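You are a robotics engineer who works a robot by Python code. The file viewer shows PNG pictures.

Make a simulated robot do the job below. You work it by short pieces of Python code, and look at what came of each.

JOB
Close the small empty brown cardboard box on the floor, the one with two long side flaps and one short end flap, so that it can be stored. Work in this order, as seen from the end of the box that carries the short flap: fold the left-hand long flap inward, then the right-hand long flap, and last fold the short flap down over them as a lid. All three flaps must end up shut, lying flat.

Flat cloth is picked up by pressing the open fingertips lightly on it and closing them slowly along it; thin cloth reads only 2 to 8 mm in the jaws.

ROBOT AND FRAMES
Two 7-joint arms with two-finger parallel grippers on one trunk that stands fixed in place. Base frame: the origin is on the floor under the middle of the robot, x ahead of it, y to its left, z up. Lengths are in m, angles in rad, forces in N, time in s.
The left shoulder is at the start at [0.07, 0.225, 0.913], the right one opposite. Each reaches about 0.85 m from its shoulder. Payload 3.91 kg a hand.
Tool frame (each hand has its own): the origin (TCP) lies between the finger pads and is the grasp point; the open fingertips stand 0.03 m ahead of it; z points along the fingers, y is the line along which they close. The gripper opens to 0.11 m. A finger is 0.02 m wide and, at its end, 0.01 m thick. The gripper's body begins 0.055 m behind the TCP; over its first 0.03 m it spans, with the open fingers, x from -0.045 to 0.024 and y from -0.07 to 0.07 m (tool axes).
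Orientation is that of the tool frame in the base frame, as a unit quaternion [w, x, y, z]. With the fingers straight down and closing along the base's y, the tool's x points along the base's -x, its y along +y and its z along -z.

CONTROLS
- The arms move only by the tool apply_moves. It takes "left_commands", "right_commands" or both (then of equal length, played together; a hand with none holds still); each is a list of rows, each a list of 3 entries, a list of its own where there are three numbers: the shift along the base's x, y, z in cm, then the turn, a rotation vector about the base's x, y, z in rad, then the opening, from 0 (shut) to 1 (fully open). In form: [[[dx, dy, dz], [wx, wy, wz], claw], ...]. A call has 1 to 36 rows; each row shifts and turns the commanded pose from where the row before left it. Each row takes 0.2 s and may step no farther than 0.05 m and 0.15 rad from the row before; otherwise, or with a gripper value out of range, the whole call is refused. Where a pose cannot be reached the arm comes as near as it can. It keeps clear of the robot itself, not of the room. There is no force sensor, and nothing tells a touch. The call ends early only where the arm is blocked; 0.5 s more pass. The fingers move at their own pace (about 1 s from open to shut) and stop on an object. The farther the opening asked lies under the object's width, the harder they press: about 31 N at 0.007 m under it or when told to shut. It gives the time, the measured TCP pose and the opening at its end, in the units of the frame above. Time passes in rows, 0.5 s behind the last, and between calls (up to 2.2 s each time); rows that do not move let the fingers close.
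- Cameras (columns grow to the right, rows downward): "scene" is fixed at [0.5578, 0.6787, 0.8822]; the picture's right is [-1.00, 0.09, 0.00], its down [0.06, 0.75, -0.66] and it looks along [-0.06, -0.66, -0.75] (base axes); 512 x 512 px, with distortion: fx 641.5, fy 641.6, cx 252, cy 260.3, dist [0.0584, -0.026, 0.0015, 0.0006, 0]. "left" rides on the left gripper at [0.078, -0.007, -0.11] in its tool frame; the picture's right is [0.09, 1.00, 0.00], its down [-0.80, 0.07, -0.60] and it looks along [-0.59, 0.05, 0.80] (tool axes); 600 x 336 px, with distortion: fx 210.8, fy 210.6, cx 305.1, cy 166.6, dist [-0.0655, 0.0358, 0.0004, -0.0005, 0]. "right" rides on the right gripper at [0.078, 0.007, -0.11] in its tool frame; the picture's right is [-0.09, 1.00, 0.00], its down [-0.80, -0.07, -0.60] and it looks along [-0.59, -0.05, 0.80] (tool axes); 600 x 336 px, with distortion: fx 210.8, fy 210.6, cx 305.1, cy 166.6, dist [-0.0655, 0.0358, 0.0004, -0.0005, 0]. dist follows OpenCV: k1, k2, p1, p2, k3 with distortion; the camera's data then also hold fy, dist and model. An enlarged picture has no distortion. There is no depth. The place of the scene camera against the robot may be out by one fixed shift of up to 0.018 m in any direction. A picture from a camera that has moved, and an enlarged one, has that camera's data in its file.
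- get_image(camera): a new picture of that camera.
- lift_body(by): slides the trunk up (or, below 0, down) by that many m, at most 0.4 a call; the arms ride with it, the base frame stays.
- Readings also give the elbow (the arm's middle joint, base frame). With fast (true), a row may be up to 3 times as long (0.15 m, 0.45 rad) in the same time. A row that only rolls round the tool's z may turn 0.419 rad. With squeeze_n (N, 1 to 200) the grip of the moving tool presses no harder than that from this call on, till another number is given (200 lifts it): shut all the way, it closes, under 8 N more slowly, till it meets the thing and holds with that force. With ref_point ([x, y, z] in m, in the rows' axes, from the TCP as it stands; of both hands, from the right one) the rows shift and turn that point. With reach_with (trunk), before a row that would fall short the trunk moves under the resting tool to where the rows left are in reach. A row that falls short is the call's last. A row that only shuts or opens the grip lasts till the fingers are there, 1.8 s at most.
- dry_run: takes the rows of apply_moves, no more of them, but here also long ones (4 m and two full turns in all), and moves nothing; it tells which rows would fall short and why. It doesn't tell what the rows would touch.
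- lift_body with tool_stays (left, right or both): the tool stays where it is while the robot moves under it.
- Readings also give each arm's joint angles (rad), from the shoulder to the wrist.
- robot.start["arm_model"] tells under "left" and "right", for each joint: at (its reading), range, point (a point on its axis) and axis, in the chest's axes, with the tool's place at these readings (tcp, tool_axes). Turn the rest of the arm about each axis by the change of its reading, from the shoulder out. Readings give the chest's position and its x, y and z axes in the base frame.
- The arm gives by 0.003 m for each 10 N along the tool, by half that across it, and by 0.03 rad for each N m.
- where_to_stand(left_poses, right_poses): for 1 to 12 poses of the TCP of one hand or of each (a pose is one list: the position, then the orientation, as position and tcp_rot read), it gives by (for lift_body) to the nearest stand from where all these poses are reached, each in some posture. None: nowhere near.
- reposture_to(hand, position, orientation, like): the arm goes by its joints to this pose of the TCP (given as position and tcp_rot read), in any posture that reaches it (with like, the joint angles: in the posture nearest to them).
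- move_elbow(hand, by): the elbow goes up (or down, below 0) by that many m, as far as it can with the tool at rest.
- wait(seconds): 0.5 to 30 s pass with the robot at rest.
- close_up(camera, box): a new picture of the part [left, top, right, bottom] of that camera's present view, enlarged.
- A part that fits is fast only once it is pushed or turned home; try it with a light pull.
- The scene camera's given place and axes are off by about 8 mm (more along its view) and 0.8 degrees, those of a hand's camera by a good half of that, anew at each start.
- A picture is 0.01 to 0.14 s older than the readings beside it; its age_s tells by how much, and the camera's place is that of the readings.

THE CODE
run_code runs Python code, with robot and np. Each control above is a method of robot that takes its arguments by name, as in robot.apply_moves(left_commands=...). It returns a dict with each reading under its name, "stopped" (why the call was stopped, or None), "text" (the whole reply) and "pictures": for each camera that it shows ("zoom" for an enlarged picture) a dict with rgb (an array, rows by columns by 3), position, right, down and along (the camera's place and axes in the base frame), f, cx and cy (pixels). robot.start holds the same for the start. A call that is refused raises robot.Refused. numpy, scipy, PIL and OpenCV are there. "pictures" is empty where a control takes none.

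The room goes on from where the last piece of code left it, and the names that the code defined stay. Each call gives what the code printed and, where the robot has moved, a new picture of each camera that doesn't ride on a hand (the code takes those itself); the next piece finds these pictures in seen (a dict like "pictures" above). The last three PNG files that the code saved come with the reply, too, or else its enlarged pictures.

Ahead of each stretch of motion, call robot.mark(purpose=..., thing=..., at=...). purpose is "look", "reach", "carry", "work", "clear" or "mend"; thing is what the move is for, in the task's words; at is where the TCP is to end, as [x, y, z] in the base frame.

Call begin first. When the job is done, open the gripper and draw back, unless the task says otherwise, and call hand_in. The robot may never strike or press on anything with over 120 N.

Request:
begin()

```text
The code runs in /workdir/runs/start0.
clock: 0.0
left_position: [0.3381, 0.337, 0.4268]
left_tcp_rot: [-0.001, 0.0, 1.0, 0.001]
left_gripper_width: 0.11
left_joint angles: [-0.234, -0.166, 0.515, 1.906, -0.466, -1.625, -0.072]
left_elbow: [0.0182, 0.1846, 0.6207]
right_position: [0.3061, -0.0028, 0.3907]
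right_tcp_rot: [-0.001, 0.0, 1.0, 0.0]
right_gripper_width: 0.1099
right_joint angles: [-0.134, 0.126, -0.757, 1.719, 0.047, -1.536, 0.719]
right_elbow: [0.0435, -0.2484, 0.6121]
trunk travel left (down, up): [-0.408, 0.532]
chest position: [0.0017, 0.0005, 0.9128]
chest axes: [[1.0, 0.0, -0.0019], [0.0, 1.0, -0.0007], [0.0019, 0.0007, 1.0]]
at 0 s; pictures: scene
```

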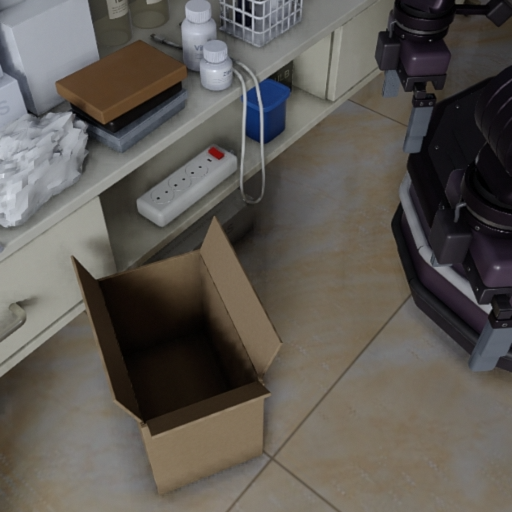

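```python
import numpy as np, cv2
from PIL import Image
print(robot.start.keys())
for k,v in robot.start.items():
    if k not in('pictures','text'): print(k,v)
p=robot.start['pictures']['scene']
print({k:v for k,v in p.items() if k!='rgb'})
L=robot.get_image(camera='left'); R=robot.get_image(camera='right')
L0=L['pictures']['left'];R0=R['pictures']['right']
for q in (L0,R0): print({k:v for k,v in q.items() if k!='rgb'})
Image.fromarray(L0['rgb']).resize((1200,672),Image.LANCZOS).save('l.png')
Image.fromarray(R0['rgb']).resize((1200,672),Image.LANCZOS).save('r.png')
Z=robot.close_up(camera='scene',box=[40,200,340,500]); Z0=Z['pictures']['zoom']
print({k:v for k,v in Z0.items() if k!='rgb'},Z0['rgb'].shape)
Image.fromarray(Z0['rgb']).save('z.png')
```

```text
dict_keys(['stopped', 'text', 'clock', 'left_position', 'left_tcp_rot', 'left_gripper_width', 'left_joint angles', 'left_elbow', 'right_position', 'right_tcp_rot', 'right_gripper_width', 'right_joint angles', 'right_elbow', 'trunk travel left (down, up)', 'chest position', 'chest axes', 'pictures', 'arm_model'])
stopped None
clock 0.0
left_position [0.3381, 0.337, 0.4268]
left_tcp_rot [-0.001, 0.0, 1.0, 0.001]
left_gripper_width 0.11
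left_joint angles [-0.234, -0.166, 0.515, 1.906, -0.466, -1.625, -0.072]
left_elbow [0.0182, 0.1846, 0.6207]
right_position [0.3061, -0.0028, 0.3907]
right_tcp_rot [-0.001, 0.0, 1.0, 0.0]
right_gripper_width 0.1099
right_joint angles [-0.134, 0.126, -0.757, 1.719, 0.047, -1.536, 0.719]
right_elbow [0.0435, -0.2484, 0.6121]
trunk travel left (down, up) [-0.408, 0.532]
chest position [0.0017, 0.0005, 0.9128]
chest axes [[1.0, 0.0, -0.0019], [0.0, 1.0, -0.0007], [0.0019, 0.0007, 1.0]]
arm_model {'left': {'at': [-0.23475, -0.16546, 0.51435, 1.90573, -0.46688, -1.6256, -0.07138], 'range': [[-1.15192, 2.96706], [-0.40143, 2.56563], [-2.56563, 2.56563], [0.03491, 2.51327], [-1.46608, 1.46608], [-2.00713, 2.00713], [-3.00197, 3.00197]], 'point': [[0.0683, 0.1543, 0.0004], [0.0683, 0.2243, 0.0005], [0.0478, 0.2096, -0.0859], [0.0166, 0.1848, -0.2931], [0.262, 0.3309, -0.2983], [0.3367, 0.3363, -0.294], [0.3369, 0.3363, -0.349]], 'axis': [[0.0, -1.0, -0.0007], [0.973, 0.0002, -0.2307], [0.2276, 0.1641, 0.9598], [0.5118, -0.8588, 0.0255], [-0.0574, -0.0046, 0.9983], [0.0712, -0.9975, -0.0005], [-0.0028, -0.0007, 1.0]], 'slides': [False, False, False, False, False, False, False], 'tcp': [0.3373, 0.3364, -0.484], 'tool_axes': [[-1.0, 0.0001, -0.0028], [0.0001, 1.0, 0.0007], [0.0028, 0.0007, -1.0]]}, 'right': {'at': [-0.13369, 0.12619, -0.75765, 1.7195, 0.04643, -1.53519, 0.7196], 'range': [[-1.15192, 2.96706], [-0.40143, 2.56563], [-2.56563, 2.56563], [0.03491, 2.51327], [-1.46608, 1.46608], [-2.00713, 2.00713], [-3.00197, 3.00197]], 'point': [[0.0683, -0.1557, 0.0002], [0.0683, -0.2257, 0.0002], [0.0565, -0.2369, -0.0884], [0.0433, -0.2495, -0.2985], [0.2481, -0.0525, -0.3279], [0.3045, -0.0031, -0.3304], [0.3047, -0.0031, -0.3854]], 'axis': [[0.0, -1.0, -0.0007], [-0.9913, -0.0001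, 0.1315], [-0.1304, -0.1251, -0.9835], [0.6933, -0.7207, -0.0003], [-0.024, -0.0227, -0.9995], [0.659, -0.7521, 0.0013], [0.0028, 0.0007, -1.0]], 'slides': [False, False, False, False, False, False, False], 'tcp': [0.305, -0.003, -0.5204], 'tool_axes': [[-1.0, 0.0, -0.0028], [0.0, 1.0, 0.0007], [0.0028, 0.0007, -1.0]]}}
{'position': array([0.5578, 0.6787, 0.8822]), 'right': array([-0.9963,  0.0863,  0.    ]), 'down': array([ 0.0646,  0.7458, -0.6631]), 'along': array([-0.0572, -0.6606, -0.7486]), 'f': 641.5, 'cx': 252.0, 'cy': 260.3, 'fy': 641.6, 'dist': array([ 0.0584, -0.026 ,  0.0015,  0.0006,  0.    ]), 'model': 'radial', 'age_s': 0.092}
{'position': array([0.26  , 0.3292, 0.5365]), 'right': array([-0.0865,  0.9962, -0.0013]), 'down': array([0.8005, 0.0703, 0.5953]), 'along': array([ 0.5931,  0.0504, -0.8035]), 'f': 210.8, 'cx': 305.1, 'cy': 166.6, 'fy': 210.6, 'dist': array([-0.0655,  0.0358,  0.0004, -0.0005,  0.    ]), 'model': 'radial', 'age_s': 0.046}
{'position': array([0.2282, 0.0055, 0.5011]), 'right': array([ 0.0883,  0.9961, -0.    ]), 'down': array([ 0.802 , -0.0712,  0.5931]), 'along': array([ 0.5908, -0.0524, -0.8051]), 'f': 210.8, 'cx': 305.1, 'cy': 166.6, 'fy': 210.6, 'dist': array([-0.0655,  0.0358,  0.0004, -0.0005,  0.    ]), 'model': 'radial', 'age_s': 0.047}
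{'position': array([0.5578, 0.6787, 0.8822]), 'right': array([-0.9963,  0.0863,  0.    ]), 'down': array([ 0.0646,  0.7458, -0.6631]), 'along': array([-0.0572, -0.6606, -0.7486]), 'f': 1099.7, 'cx': 361.3, 'cy': 104.1, 'age_s': 0.092} (512, 512, 3)
at 0 s; pictures: l.png, r.png, z.png
```

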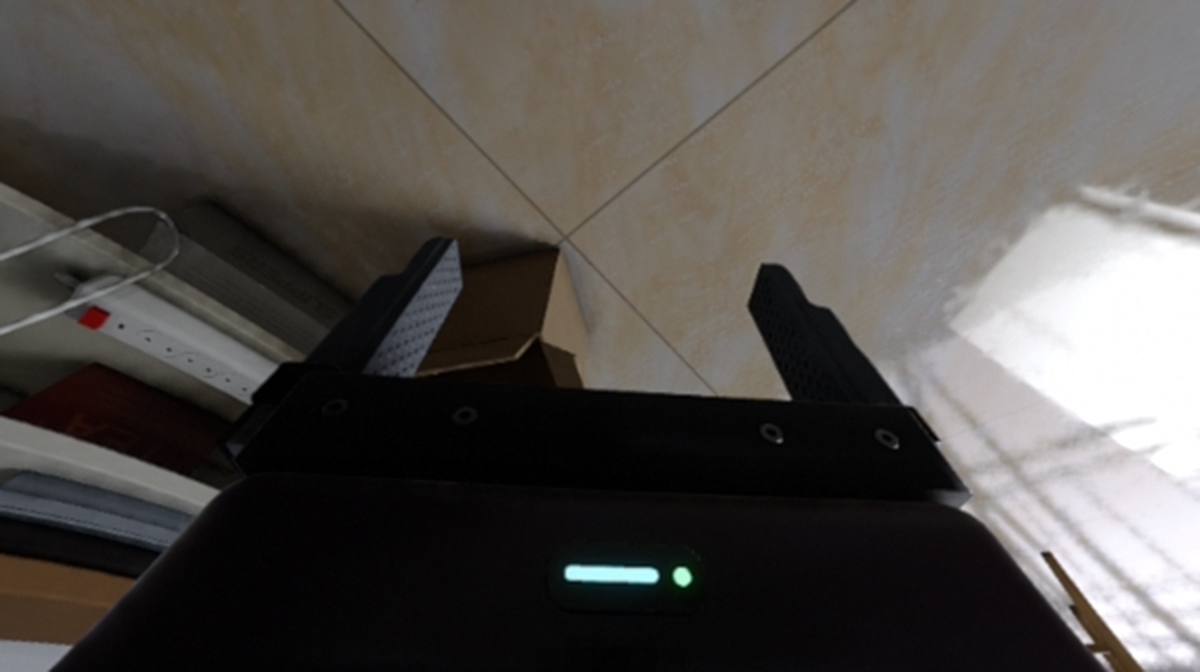

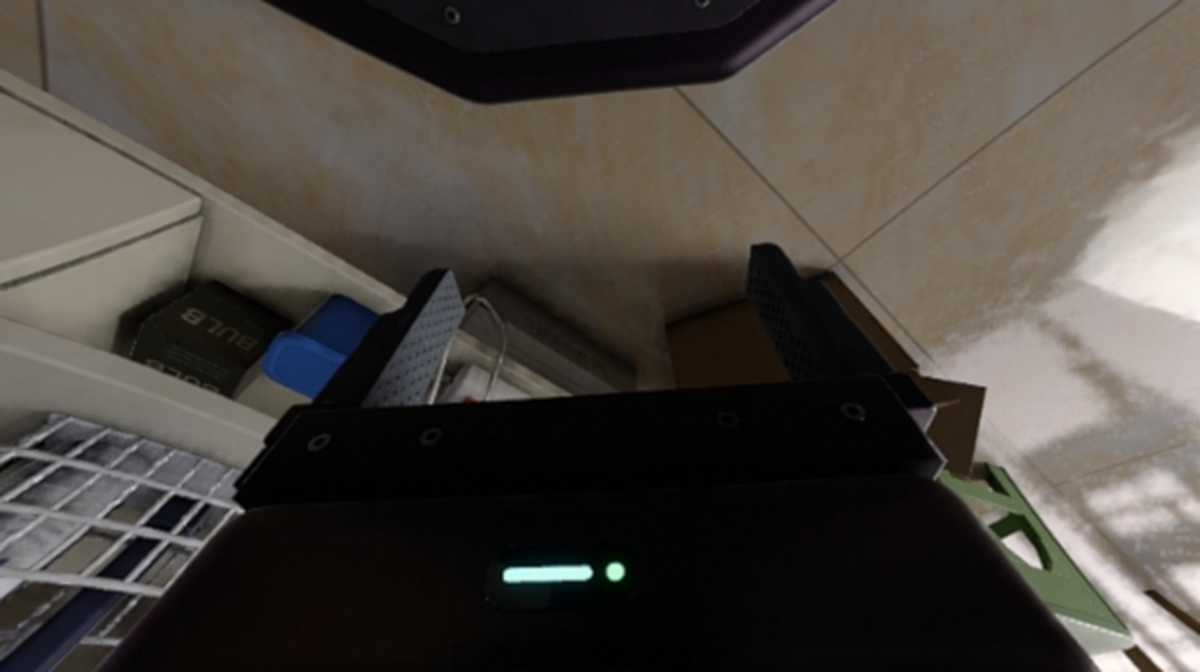

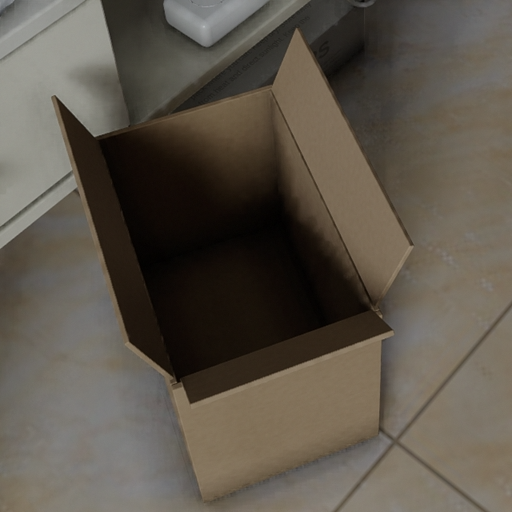

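```python
def zoom(cam,box,name,scale=2,gam=0.7):
    Z=robot.close_up(camera=cam,box=box)['pictures']['zoom']
    im=(255*(Z['rgb']/255.)**gam).astype(np.uint8)
    Image.fromarray(im).resize((int(im.shape[1]*scale),int(im.shape[0]*scale)),Image.LANCZOS).save(name)
    print({k:v for k,v in Z.items() if k!='rgb'},Z['rgb'].shape)
    return Z
Za=zoom('scene',[40,200,340,500],'za.png')
Zb=zoom('scene',[210,325,300,415],'zb.png')
Zc=zoom('scene',[100,380,190,470],'zc.png')
```

```text
{'position': array([0.5578, 0.6787, 0.8822]), 'right': array([-0.9963,  0.0863,  0.    ]), 'down': array([ 0.0646,  0.7458, -0.6631]), 'along': array([-0.0572, -0.6606, -0.7486]), 'f': 1099.7, 'cx': 361.3, 'cy': 104.1, 'age_s': 0.092} (512, 512, 3)
{'position': array([0.5578, 0.6787, 0.8822]), 'right': array([-0.9963,  0.0863,  0.    ]), 'down': array([ 0.0646,  0.7458, -0.6631]), 'along': array([-0.0572, -0.6606, -0.7486]), 'f': 3653.3, 'cx': 239.1, 'cy': -366.5, 'age_s': 0.092} (512, 512, 3)
{'position': array([0.5578, 0.6787, 0.8822]), 'right': array([-0.9963,  0.0863,  0.    ]), 'down': array([ 0.0646,  0.7458, -0.6631]), 'along': array([-0.0572, -0.6606, -0.7486]), 'f': 3663.2, 'cx': 863.6, 'cy': -677.8, 'age_s': 0.092} (512, 512, 3)
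at 0 s; pictures: za.png, zb.png, zc.png
```

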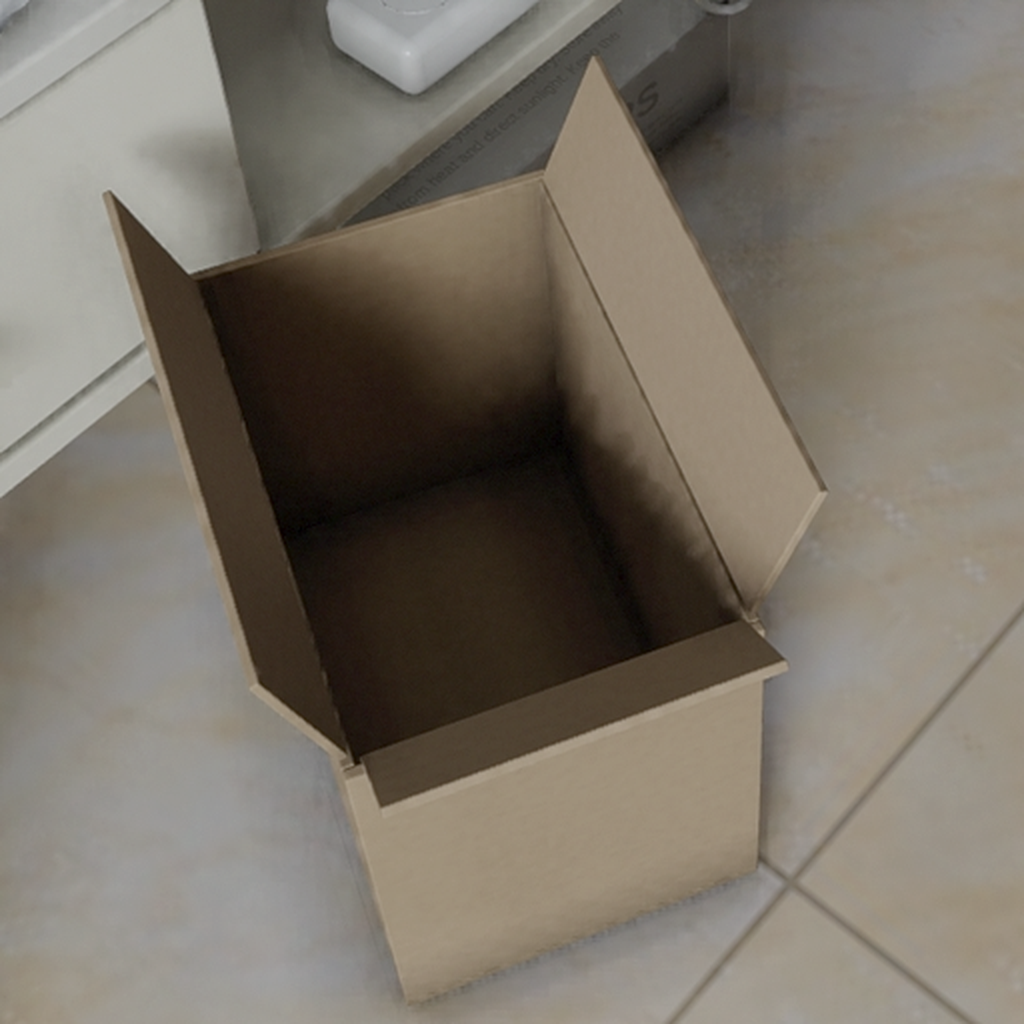

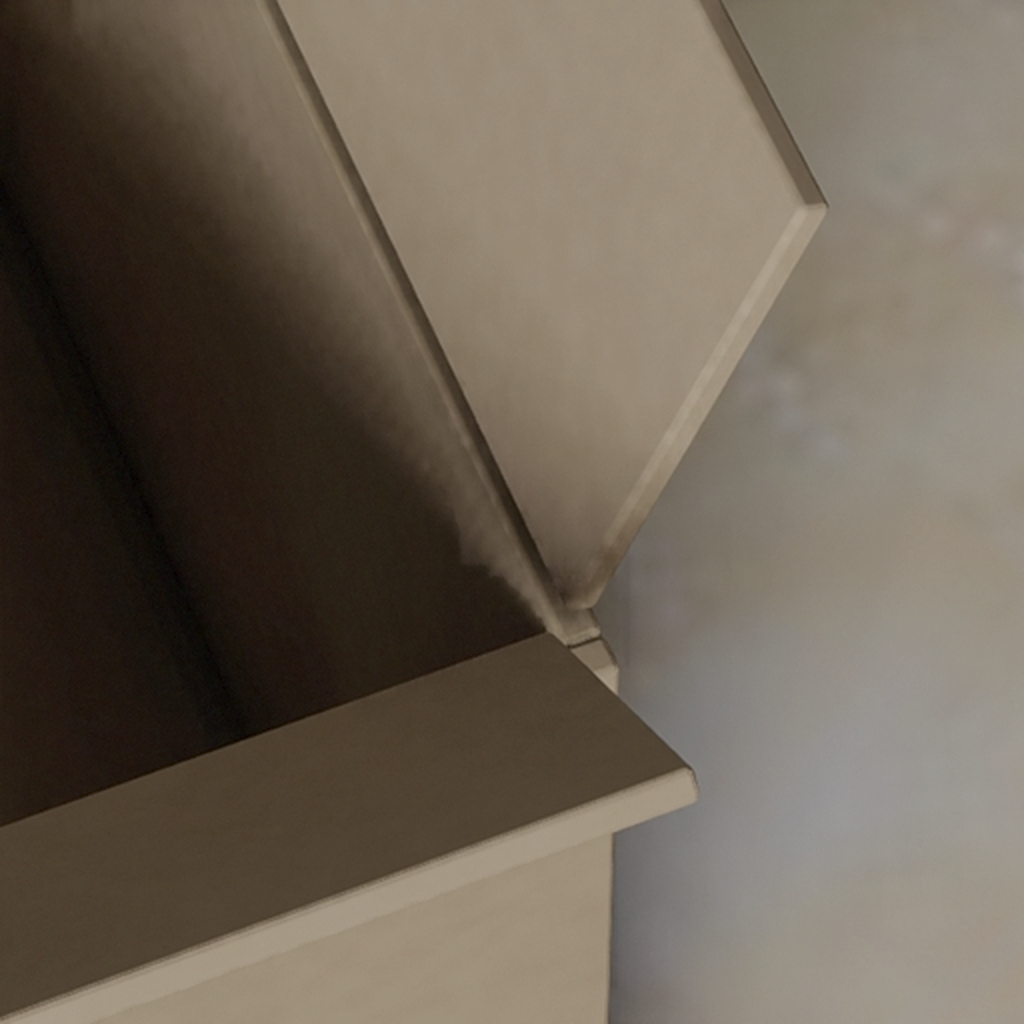

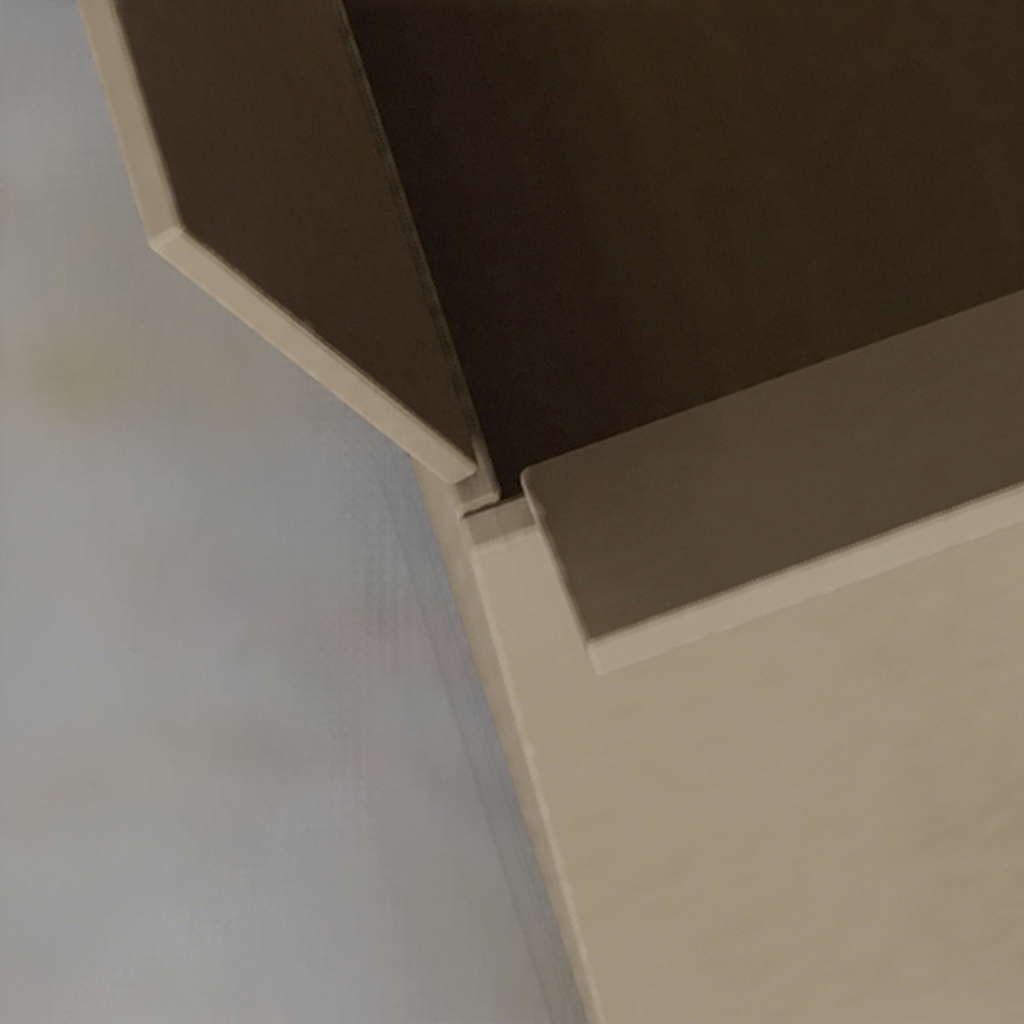

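```python
from scipy.optimize import least_squares
from scipy.spatial.transform import Rotation as Rot
def proj(c,P):
    P=np.atleast_2d(P)-c['position']
    x=P@c['right']/(P@c['along']);y=P@c['down']/(P@c['along'])
    if 'dist' in c and c['dist'] is not None:
        k1,k2,p1,p2,k3=c['dist'];r2=x*x+y*y;s=1+k1*r2+k2*r2**2+k3*r2**3
        x,y=x*s+2*p1*x*y+p2*(r2+2*x*x),y*s+p1*(r2+2*y*y)+2*p2*x*y
    return np.c_[c['f']*x+c['cx'],c.get('fy',c['f'])*y+c['cy']]
def ray(c,uv):
    K=np.array([[c['f'],0,c['cx']],[0,c.get('fy',c['f']),c['cy']],[0,0,1]])
    d=np.array(c['dist'],float) if 'dist' in c else np.zeros(5)
    x,y=cv2.undistortPointsIter(np.array([[uv]],float),K,d,None,None,(3,100,1e-9))[0,0]
    r=c['right']*x+c['down']*y+c['along'];return r/np.linalg.norm(r)
def onz(c,uv,z):
    r=ray(c,uv);return c['position']+r*(z-c['position'][2])/r[2]
def model(q):
    cx,cy,yaw,Lh,Wh,H,fl,aL,aR,fs,aS=q
    u=np.array([-np.sin(yaw),np.cos(yaw),0]);v=np.array([np.cos(yaw),np.sin(yaw),0]);z=np.array([0,0,1.]);c=np.array([cx,cy,0])
    P=lambda a,b,h:c+a*u+b*v+h*z
    t=0.0015
    d=dict(bFL=P(Lh,Wh,0),bFR=P(Lh,-Wh,0),bBR=P(-Lh,-Wh,0),bBL=P(-Lh,Wh,0),tFL=P(Lh,Wh,H),tFR=P(Lh,-Wh,H),tBL=P(-Lh,Wh,H),tBR=P(-Lh,-Wh,H))
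    e=Lh-0.005
    d['LF']=P(e,Wh-t+fl*np.sin(aL),H+fl*np.cos(aL));d['LB']=P(-e,Wh-t+fl*np.sin(aL),H+fl*np.cos(aL))
    d['RF']=P(e,-Wh+t-fl*np.sin(aR),H+fl*np.cos(aR));d['RB']=P(-e,-Wh+t-fl*np.sin(aR),H+fl*np.cos(aR))
    w=Wh-0.005
    d['SL']=P(Lh-t+fs*np.sin(aS),w,H+0.005+fs*np.cos(aS));d['SR']=P(Lh-t+fs*np.sin(aS),-w,H+0.005+fs*np.cos(aS))
    return d
obs=dict(bFL=(410,1004),bFR=(757,868),tFL=(347,777),tFR=(764,630),tBL=(190,274),tBR=(547,170),LF=(255,687),LB=(108,193),RF=(823,491),RB=(595,57),SL=(383,809),SR=(787,667))
def res(q):
    m=model(q);return np.concatenate([proj(Za,m[k])[0]-(np.array(o)/2-0.25) for k,o in obs.items()])
s=least_squares(res,[0.63,0.2,0.3,0.11,0.08,0.16,0.08,0.4,0.4,0.08,0.4]);q0=s.x
print(q0.round(4),res(q0).round(1))
for k,v in model(q0).items(): print(k,v.round(3))
print('tile',onz(Za,(790/2,881/2),0),onz(L0,(565/2,238/2),0),onz(R0,(838/2,262/2),0))
print('bFR',onz(Za,(757/2,868/2),0),onz(L0,(559/2,247/2),0),onz(R0,(832/2,272/2),0))
ZL=zoom('left',[200,100,320,220],'zl.png',gam=0.5)
ZR=zoom('right',[320,100,510,290],'zr.png',gam=0.5)
```

```text
[0.6159 0.1823 0.2987 0.1188 0.0762 0.1965 0.069  0.3324 0.3628 0.0391
 0.9747] [ 0.6 -0.6  0.2  0.5  1.3 -1.  -0.  -1.3  0.3  0.9 -0.3  0.8 -0.2  0.2
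 -0.1 -0.9  0.2  1.5 -0.1 -0.5 -1.5  1.5 -0.1 -1.1]
bFL [0.654 0.318 0.   ]
bFR [0.508 0.273 0.   ]
bBR [0.578 0.046 0.   ]
bBL [0.724 0.091 0.   ]
tFL [0.654 0.318 0.197]
tFR [0.508 0.273 0.197]
tBL [0.724 0.091 0.197]
tBR [0.578 0.046 0.197]
LF [0.675 0.32  0.262]
LB [0.742 0.102 0.262]
RF [0.488 0.262 0.261]
RB [0.555 0.044 0.261]
SL [0.64  0.346 0.223]
SR [0.504 0.304 0.223]
tile [0.49477658 0.2801667  0.        ] [0.5005143  0.28760317 0.        ] [0.50499511 0.28628845 0.        ]
bFR [0.50807837 0.27320831 0.        ] [0.51455898 0.27967956 0.        ] [0.51969047 0.28142121 0.        ]
{'position': array([0.26  , 0.3292, 0.5365]), 'right': array([-0.0865,  0.9962, -0.0013]), 'down': array([0.8005, 0.0703, 0.5953]), 'along': array([ 0.5931,  0.0504, -0.8035]), 'f': 572.4, 'cx': 424.8, 'cy': 184.4, 'age_s': 0.046} (332, 600, 3)
{'position': array([0.2282, 0.0055, 0.5011]), 'right': array([ 0.0883,  0.9961, -0.    ]), 'down': array([ 0.802 , -0.0712,  0.5931]), 'along': array([ 0.5908, -0.0524, -0.8051]), 'f': 357.4, 'cx': 108.0, 'cy': 116.5, 'age_s': 0.047} (332, 600, 3)
at 0 s; pictures: zl.png, zr.png
```

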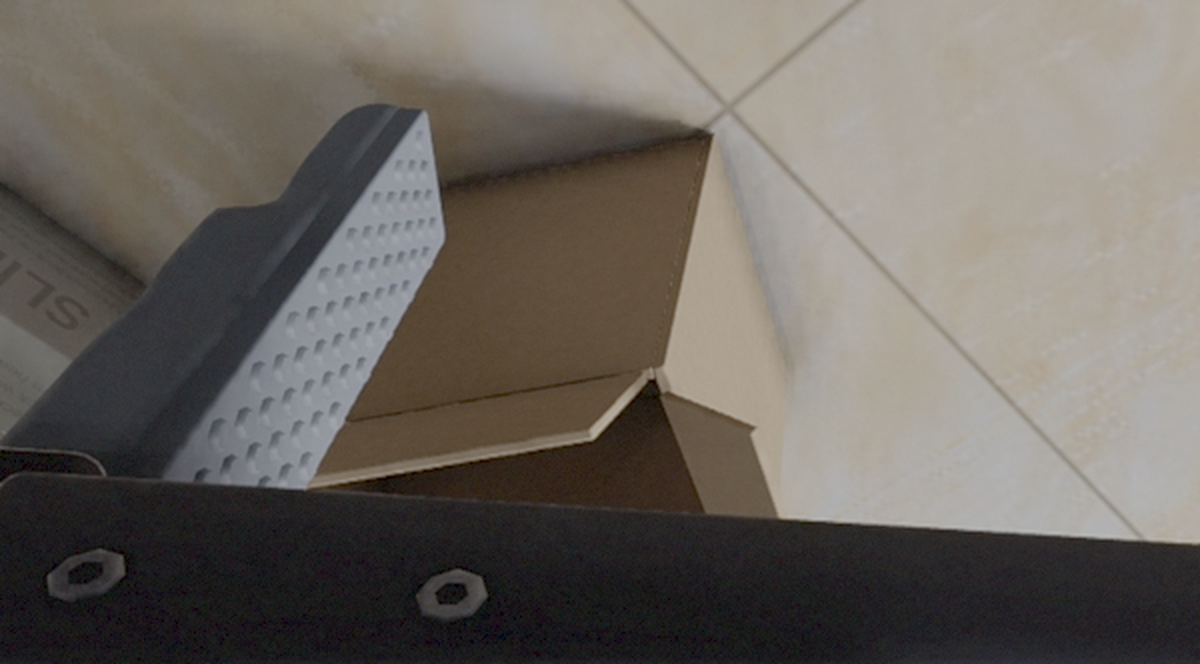

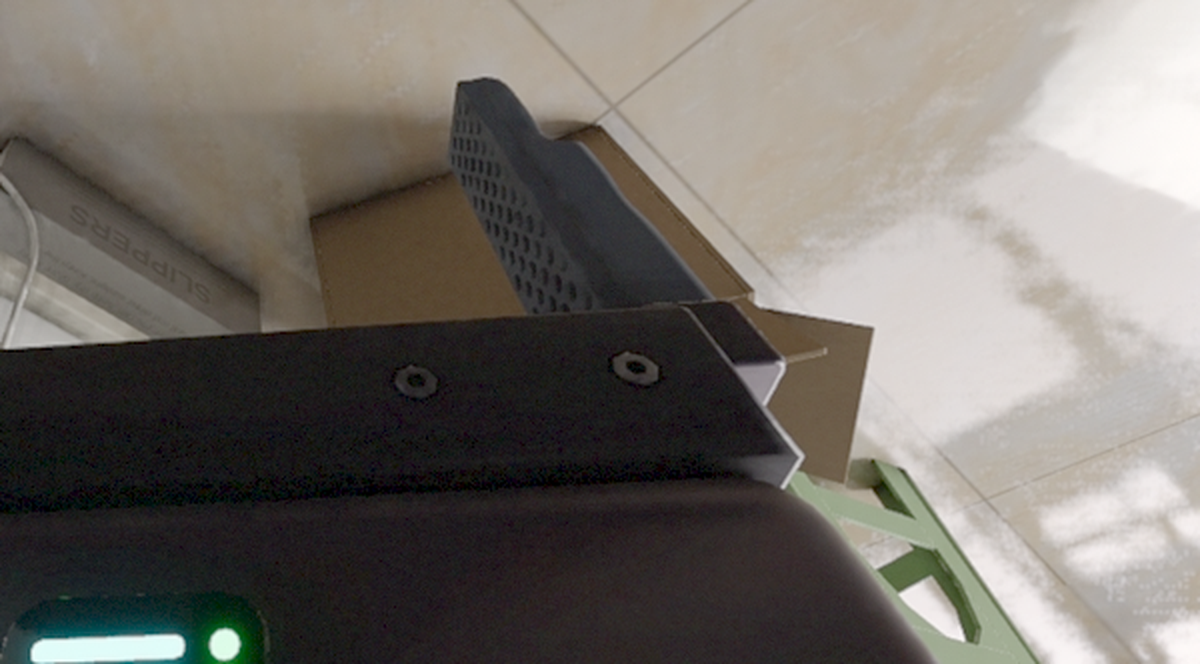

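```python
S0=robot.start['pictures']['scene']
def adj(c,d):
    c=dict(c);Rm=Rot.from_rotvec(d[3:]).as_matrix()
    c['position']=c['position']+d[:3]
    for k in('right','down','along'):c[k]=Rm@c[k]
    return c
obsL=dict(bFR=(712,133),tFR=(664,367),RF=(592,436),SR=(753,429),tile=(729,109))
obsR=dict(bFR=(598,125),bBR=(311,218),tFR=(753,292),SR=(873,328),RF=(826,351),tile=(613,107))
obs['tile']=(790,881)
def res2(x):
    m=model(x[:11]);m['tile']=np.array([x[11],x[12],0]);r=[]
    for c,o,d,sp,sr in((Za,obs,x[13:19],0.007,0.008),(ZL,obsL,x[19:25],0.003,0.005),(ZR,obsR,x[25:31],0.003,0.005)):
        cc=adj(c,d)
        r+= [proj(cc,m[k])[0]-(np.array(oo)/2-0.25) for k,oo in o.items()]
        r+=[d[:3]/sp,d[3:]/sr]
    return np.concatenate(r)
s=least_squares(res2,np.r_[q0,0.5,0.285,np.zeros(18)]);x1=s.x
print(x1[:13].round(4),x1[13:].reshape(3,6).round(4),res2(x1).round(1))
for k,v in model(x1[:11]).items(): print(k,v.round(3))
for h in('left','right'):
    p=np.array(robot.start[h+'_position'])
    for sy in(-1,1):
        print(h,sy,proj(S0,[p+[sx*0.01,sy*0.06,-0.03] for sx in(-1,1)]).round(1),proj(adj(S0,x1[13:19]),[p+[sx*0.01,sy*0.06,-0.03] for sx in(-1,1)]).round(1))
Zd=zoom('scene',[422,290,512,380],'zd.png')
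Ze=zoom('scene',[370,70,460,160],'ze.png')
Zf=zoom('scene',[0,0,512,512],'zf.png')
```

```text
[0.6217 0.1903 0.2998 0.1179 0.0757 0.1986 0.0696 0.325  0.3709 0.0493
 0.858  0.5004 0.2875] [[ 0.0042  0.002   0.0034  0.0063 -0.0008  0.0018]
 [ 0.0005 -0.0008 -0.002  -0.0001 -0.0012 -0.0004]
 [-0.0012  0.0004 -0.0006 -0.0004  0.0007  0.0013]] [ 0.9 -0.9 -0.8  0.8  1.  -0.8 -1.2 -0.9  0.4  1.1 -0.8  1.  -0.4  0.2
 -0.1 -1.1  0.1  1.5  0.4 -0.8 -1.5  1.5  1.8 -2.   0.2  0.6  0.6  0.3
  0.5  0.8 -0.1  0.2  1.   0.4 -1.3  0.6  1.  -0.1 -0.3 -0.7 -0.4 -0.1
  0.2 -0.3 -0.7 -0.  -0.2 -0.1  0.5 -0.1 -0.2 -0.  -0.3  0.1  0.2 -0.4
  0.1 -0.  -0.3  0.3 -0.4  0.1 -0.2 -0.1  0.1  0.3]
bFL [0.659 0.325 0.   ]
bFR [0.515 0.281 0.   ]
bBR [0.584 0.055 0.   ]
bBL [0.729 0.1   0.   ]
tFL [0.659 0.325 0.199]
tFR [0.515 0.281 0.199]
tBL [0.729 0.1   0.199]
tBR [0.584 0.055 0.199]
LF [0.68  0.327 0.265]
LB [0.747 0.111 0.265]
RF [0.493 0.269 0.263]
RB [0.56  0.053 0.263]
SL [0.644 0.358 0.236]
SR [0.509 0.316 0.236]
left -1 [[447.2 267.9]
 [427.3 269.2]] [[451.  264.5]
 [431.2 265.7]]
left 1 [[487.6 372.1]
 [464.8 373.6]] [[491.1 368. ]
 [468.5 369.5]]
right -1 [[393.8  98.9]
 [379.6  99.7]] [[397.5  95.7]
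 [383.2  96.5]]
right 1 [[415.7 154. ]
 [400.  154.9]] [[419.3 150.9]
 [403.7 151.8]]
{'position': array([0.5578, 0.6787, 0.8822]), 'right': array([-0.9963,  0.0863,  0.    ]), 'down': array([ 0.0646,  0.7458, -0.6631]), 'along': array([-0.0572, -0.6606, -0.7486]), 'f': 3669.8, 'cx': -963.5, 'cy': -167.7, 'age_s': 0.092} (512, 512, 3)
{'position': array([0.5578, 0.6787, 0.8822]), 'right': array([-0.9963,  0.0863,  0.    ]), 'down': array([ 0.0646,  0.7458, -0.6631]), 'along': array([-0.0572, -0.6606, -0.7486]), 'f': 3666.5, 'cx': -669.4, 'cy': 1081.7, 'age_s': 0.092} (512, 512, 3)
{'position': array([0.5578, 0.6787, 0.8822]), 'right': array([-0.9963,  0.0863,  0.    ]), 'down': array([ 0.0646,  0.7458, -0.6631]), 'along': array([-0.0572, -0.6606, -0.7486]), 'f': 647.0, 'cx': 252.1, 'cy': 260.6, 'age_s': 0.092} (512, 512, 3)
at 0 s; pictures: zd.png, ze.png, zf.png
```

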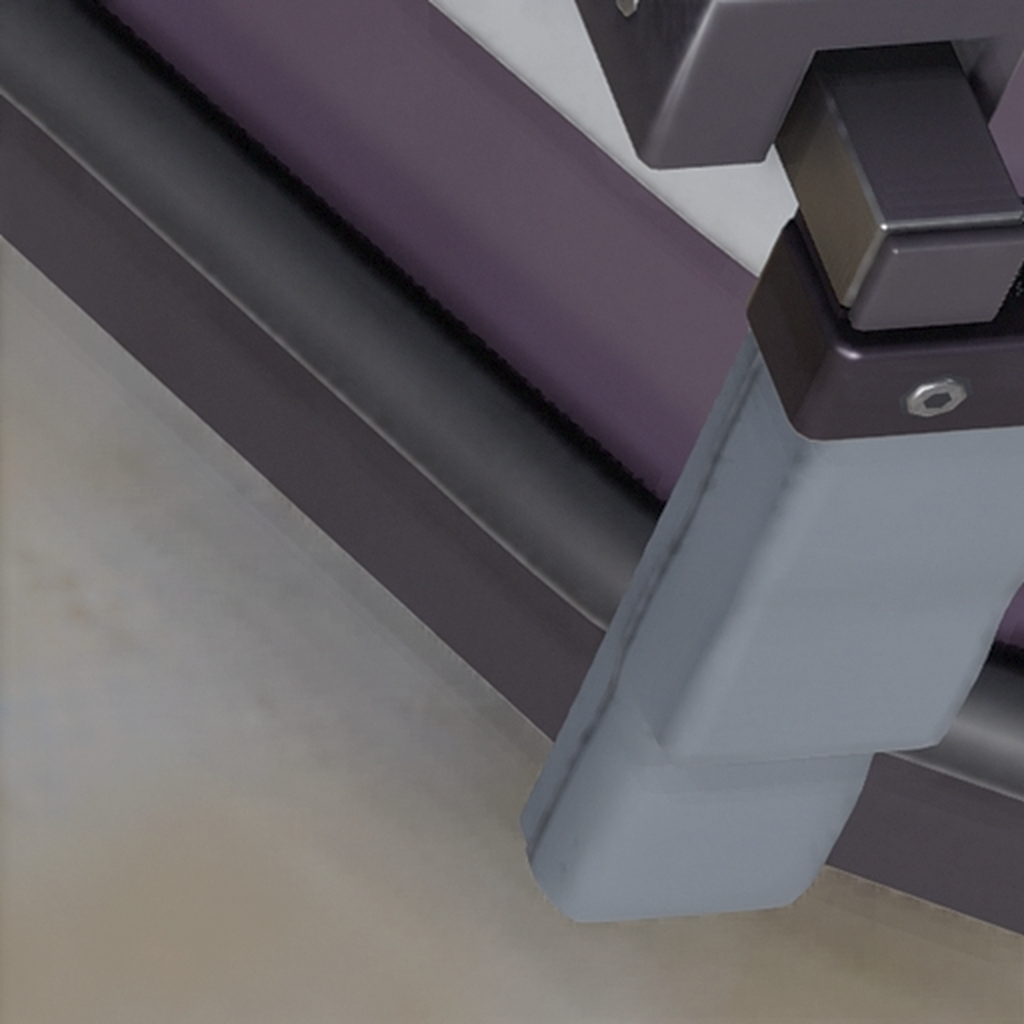

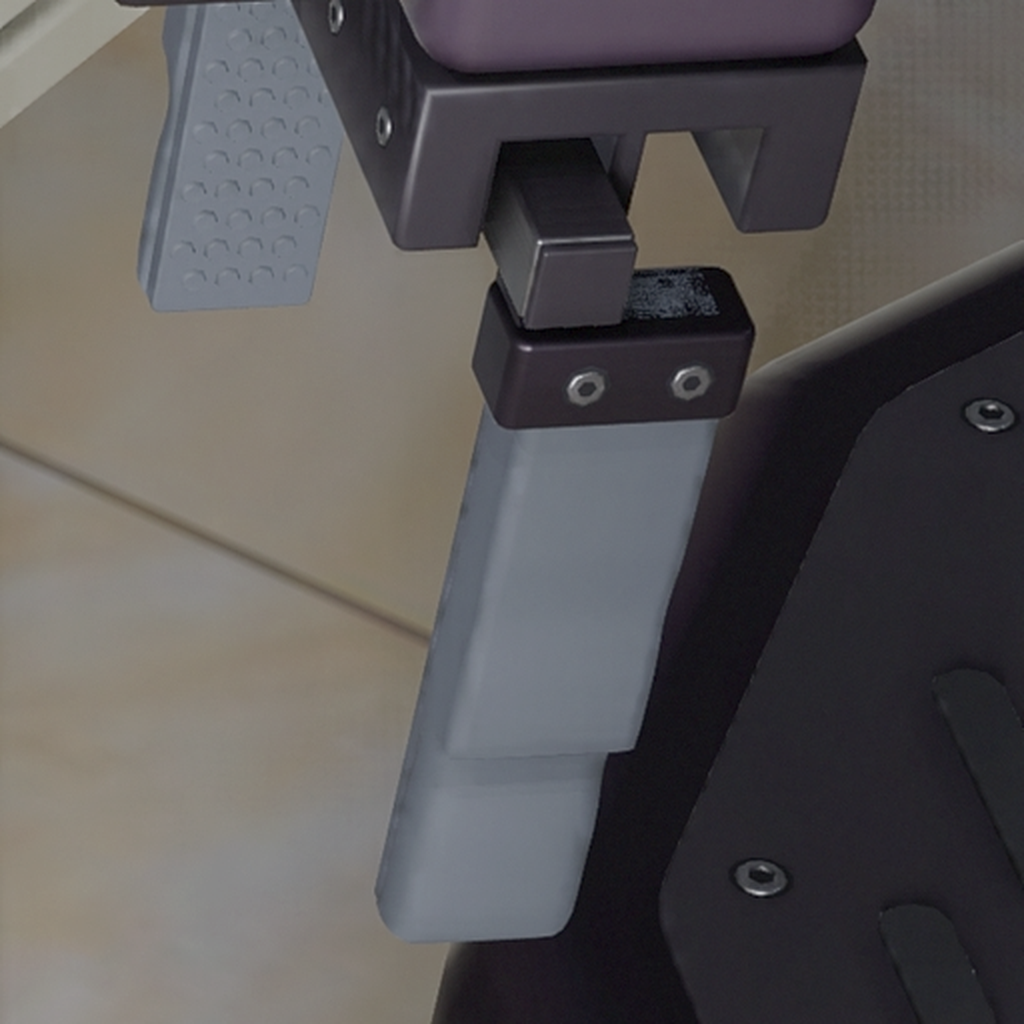

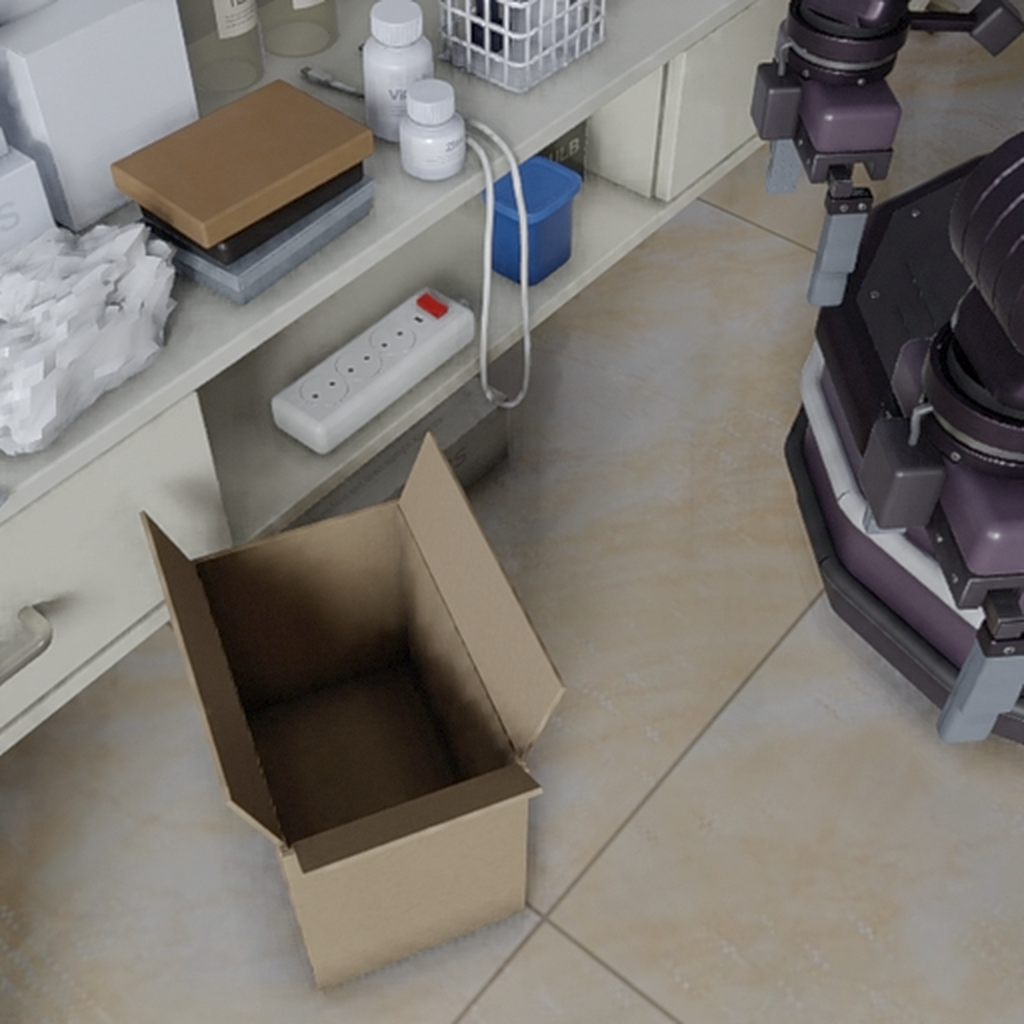

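```python
DS=x1[13:19].copy();DL=x1[19:25].copy();DR=x1[25:31].copy()
def tri(lst):
    A=np.zeros((3,3));b=np.zeros(3)
    for c,uv in lst:
        r=ray(c,uv);M=np.eye(3)-np.outer(r,r);A+=M;b+=M@c['position']
    P=np.linalg.solve(A,b)
    return P,[np.round(proj(c,P)[0]-uv,1) for c,uv in lst]
h=lambda *a:np.array(a)/2-0.25
cZa,cZL,cZR,cZf,cL0,cR0=adj(Za,DS),adj(ZL,DL),adj(ZR,DR),adj(Zf,DS),adj(L0,DL),adj(R0,DR)
for k in('SR','RF','tFR','bFR'):
    print(k,tri([(cZa,h(*obs[k])),(cZL,h(*obsL[k])),(cZR,h(*obsR[k]))]))
print('switch',tri([(cZf,h(432,305)),(cL0,h(93,318))]))
print('cab corner low',tri([(cZf,h(657,198)),(cR0,h(200,200))]))
print('basket corner',tri([(cZf,h(520,90)),(cR0,h(245,470))]))
print('brown book corner',tri([(cZf,h(372,135)),(cL0,h(0,555))]))
print('green foot',onz(cZR,h(890,462),0),onz(cR0,h(1130,640),0),onz(cL0,h(1048,552),0))
for z in(0.3,0.35,0.4):
    print(z,[onz(cZf,h(*p),z).round(3) for p in((0,505),(200,365),(480,175),(745,5))])
    print('   L',[onz(cL0,h(*p),z).round(3) for p in((0,420),(215,490))],' R',[onz(cR0,h(*p),z).round(3) for p in((0,320),(265,415))])
```

```text
SR (array([0.50998708, 0.31693522, 0.23511611]), [array([ 0. , -0.4]), array([0.6, 0. ]), array([-0.3, -0.1])])
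RF (array([0.49313952, 0.26828142, 0.26393197]), [array([0.3, 0.4]), array([-0.2,  0. ]), array([-0.2,  0.2])])
tFR (array([0.5141113 , 0.28133427, 0.19845553]), [array([-0.5, -0. ]), array([-0.4,  0.1]), array([ 0.4, -0.3])])
bFR (array([5.14136249e-01, 2.79820582e-01, 2.10490522e-04]), [array([-0.4, -0.3]), array([0.1, 0. ]), array([ 0.1, -0.2])])
switch (array([ 0.55072153, -0.18716684,  0.17742368]), [array([ 0. , -0.5]), array([ 0.7, -0.1])])
cab corner low (array([ 0.3190153 , -0.38076237,  0.13093286]), [array([1.1, 2.4]), array([-2.5,  2. ])])
basket corner (array([ 0.46704294, -0.29105835,  0.31324972]), [array([-0., -0.]), array([0., 0.])])
brown book corner (array([ 0.58937341, -0.06845066,  0.39930321]), [array([-2. , 11.9]), array([-29.4,  11.6])])
green foot [0.98093505 0.70752616 0.        ] [1.9004421  1.46791279 0.        ] [1.27332181 1.58008522 0.        ]
0.3 [array([0.824, 0.131, 0.3  ]), array([0.711, 0.014, 0.3  ]), array([ 0.508, -0.192,  0.3  ]), array([ 0.244, -0.442,  0.3  ])]
   L [array([ 0.562, -0.137,  0.3  ]), array([ 0.662, -0.033,  0.3  ])]  R [array([ 0.334, -0.351,  0.3  ]), array([ 0.424, -0.258,  0.3  ])]
0.35 [array([0.801, 0.178, 0.35 ]), array([0.698, 0.071, 0.35 ]), array([ 0.512, -0.117,  0.35 ]), array([ 0.271, -0.347,  0.35 ])]
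   L [array([ 0.498, -0.038,  0.35 ]), array([0.576, 0.044, 0.35 ])]  R [array([ 0.307, -0.262,  0.35 ]), array([ 0.375, -0.192,  0.35 ])]
0.4 [array([0.779, 0.225, 0.4  ]), array([0.686, 0.128, 0.4  ]), array([ 0.517, -0.043,  0.4  ]), array([ 0.298, -0.251,  0.4  ])]
   L [array([0.434, 0.062, 0.4  ]), array([0.491, 0.121, 0.4  ])]  R [array([ 0.281, -0.173,  0.4  ]), array([ 0.326, -0.126,  0.4  ])]
at 0 s; pictures: none, as the robot has not moved
```

```python
C=np.array([x1[0],x1[1],0]);yaw=x1[2]
U=np.array([-np.sin(yaw),np.cos(yaw),0]);V=np.array([np.cos(yaw),np.sin(yaw),0]);Zv=np.array([0,0,1.])
H=0.1986
def B(u,v,z): return C+u*U+v*V+z*Zv
Rdown=Rot.from_matrix(np.diag([-1.,1,-1]))
def ori(tv=0,tu=0,yw=None):
    # fingers lean toward +V by tv, toward +U by tu (deg)
    yw=yaw if yw is None else yw
    return Rot.from_rotvec(V*np.radians(tu))*Rot.from_rotvec(-U*np.radians(tv))*Rot.from_rotvec([0,0,yw])*Rdown
def quat(R):
    q=R.as_quat();return [q[3],q[0],q[1],q[2]]
def fromq(q): return Rot.from_quat([q[1],q[2],q[3],q[0]])
def tcp(tip,R): return tip-0.03*R.apply([0,0,1])
def pose(u,v,z,tv=0,tu=0):
    R=ori(tv,tu);return list(map(float,np.r_[tcp(B(u,v,z),R),quat(R)]))
print(ori(20,0).apply([0,0,1]),ori(0,-20).apply([0,0,1]))
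for tv in(15,20,25,30):
    ps=[pose(0.03,0.135,0.30,tv),pose(0.03,0.13,0.24,tv),pose(0.03,0.024,0.2,5),pose(0.03,-0.13,0.24,0),pose(0.18,0,0.21,0,-20),pose(0.08,0,0.205,0,0)]
    print(tv,robot.where_to_stand(left_poses=ps)['text'])
AM=robot.start['arm_model']
def fk(hand,q,chest):
    m=AM[hand];Rm=np.eye(3);t=np.zeros(3);pts=[]
    for i in range(7):
        p=np.array(m['point'][i]);a=np.array(m['axis'][i]);a=a/np.linalg.norm(a)
        pts.append(Rm@p+t+chest)
        Ri=Rot.from_rotvec(a*(q[i]-m['at'][i])).as_matrix()
        t=t+Rm@(p-Ri@p);Rm=Rm@Ri
    return Rm@np.array(m['tcp'])+t+chest,Rot.from_matrix(Rm@np.array(m['tool_axes']).T),np.array(pts)
def ik(hand,P,R,q,chest,n=30):
    q=np.array(q,float);rg=np.array(AM[hand]['range'])
    def f(x):
        p,r,_=fk(hand,x,chest);return np.r_[(p-P)*100,(r*R.inv()).as_rotvec()*30,(x-q)*0.1]
    s=least_squares(f,np.clip(q,rg[:,0]+1e-3,rg[:,1]-1e-3),bounds=(rg[:,0],rg[:,1]));return s.x,np.linalg.norm(s.fun[:6])
for hand in('left','right'):
    q=np.array(AM[hand]['at']);P,R,_=fk(hand,q,np.array([0.0017,0.0005,0.9128]))
    for dz in np.arange(0,0.41,0.02):
        ch=np.array([0.0017,0.0005,0.9128-dz]);q,e=ik(hand,P,R,q,ch)
        if round(dz*100)%10==0 or dz>0.27: print(hand,round(dz,2),q.round(2),round(e,2),fk(hand,q,ch)[2][3].round(3))
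```

```text
[ 0.32676809  0.10099701 -0.93969262] [ 0.10099701 -0.32676809 -0.93969262]
15 by: -0.4
20 by: -0.4
25 by: -0.4
30 by: -0.4
left 0.0 [-0.23 -0.17  0.51  1.91 -0.47 -1.63 -0.07] 0.0 [0.018 0.185 0.62 ]
left 0.1 [-0.13 -0.27  0.58  2.15 -0.45 -1.93 -0.19] 0.0 [0.049 0.156 0.521]
left 0.2 [-0.23 -0.09  0.38  2.36  0.   -2.01 -0.4 ] 4.46 [0.021 0.204 0.417]
left 0.28 [-0.25 -0.1   0.38  2.51  0.   -2.01 -0.4 ] 9.72 [0.015 0.202 0.338]
left 0.3 [-0.22 -0.09  0.38  2.51  0.   -2.01 -0.4 ] 11.09 [0.022 0.205 0.317]
left 0.32 [-0.2  -0.08  0.39  2.51  0.   -2.01 -0.4 ] 12.51 [0.029 0.208 0.296]
left 0.34 [-0.17 -0.07  0.39  2.51  0.   -2.01 -0.4 ] 13.97 [0.037 0.211 0.275]
left 0.36 [-0.15 -0.06  0.39  2.51  0.   -2.01 -0.4 ] 15.43 [0.045 0.214 0.254]
left 0.38 [-0.12 -0.05  0.39  2.51  0.   -2.01 -0.39] 16.9 [0.053 0.218 0.233]
left 0.4 [-0.09 -0.04  0.39  2.51  0.   -2.01 -0.39] 18.36 [0.062 0.221 0.213]
right 0.0 [-0.13  0.13 -0.76  1.72  0.05 -1.54  0.72] 0.0 [ 0.045 -0.249  0.614]
right 0.1 [-0.11  0.12 -0.77  1.98  0.05 -1.82  0.73] 0.0 [ 0.052 -0.248  0.514]
right 0.2 [-0.08  0.08 -0.75  2.18 -0.   -2.01  0.76] 2.33 [ 0.061 -0.234  0.413]
right 0.28 [-0.09  0.09 -0.75  2.32 -0.   -2.01  0.76] 7.62 [ 0.058 -0.237  0.333]
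right 0.3 [-0.09  0.09 -0.75  2.36 -0.   -2.01  0.76] 8.95 [ 0.058 -0.237  0.313]
right 0.32 [-0.09  0.08 -0.75  2.39 -0.   -2.01  0.76] 10.28 [ 0.058 -0.237  0.293]
right 0.34 [-0.09  0.08 -0.75  2.42 -0.   -2.01  0.76] 11.61 [ 0.059 -0.236  0.273]
right 0.36 [-0.08  0.08 -0.75  2.44 -0.   -2.01  0.76] 12.95 [ 0.06  -0.235  0.253]
right 0.38 [-0.08  0.07 -0.75  2.47 -0.   -2.01  0.76] 14.29 [ 0.061 -0.234  0.233]
right 0.4 [-0.07  0.07 -0.75  2.49 -0.   -2.01  0.76] 15.63 [ 0.063 -0.232  0.212]
at 0 s; pictures: scene
```

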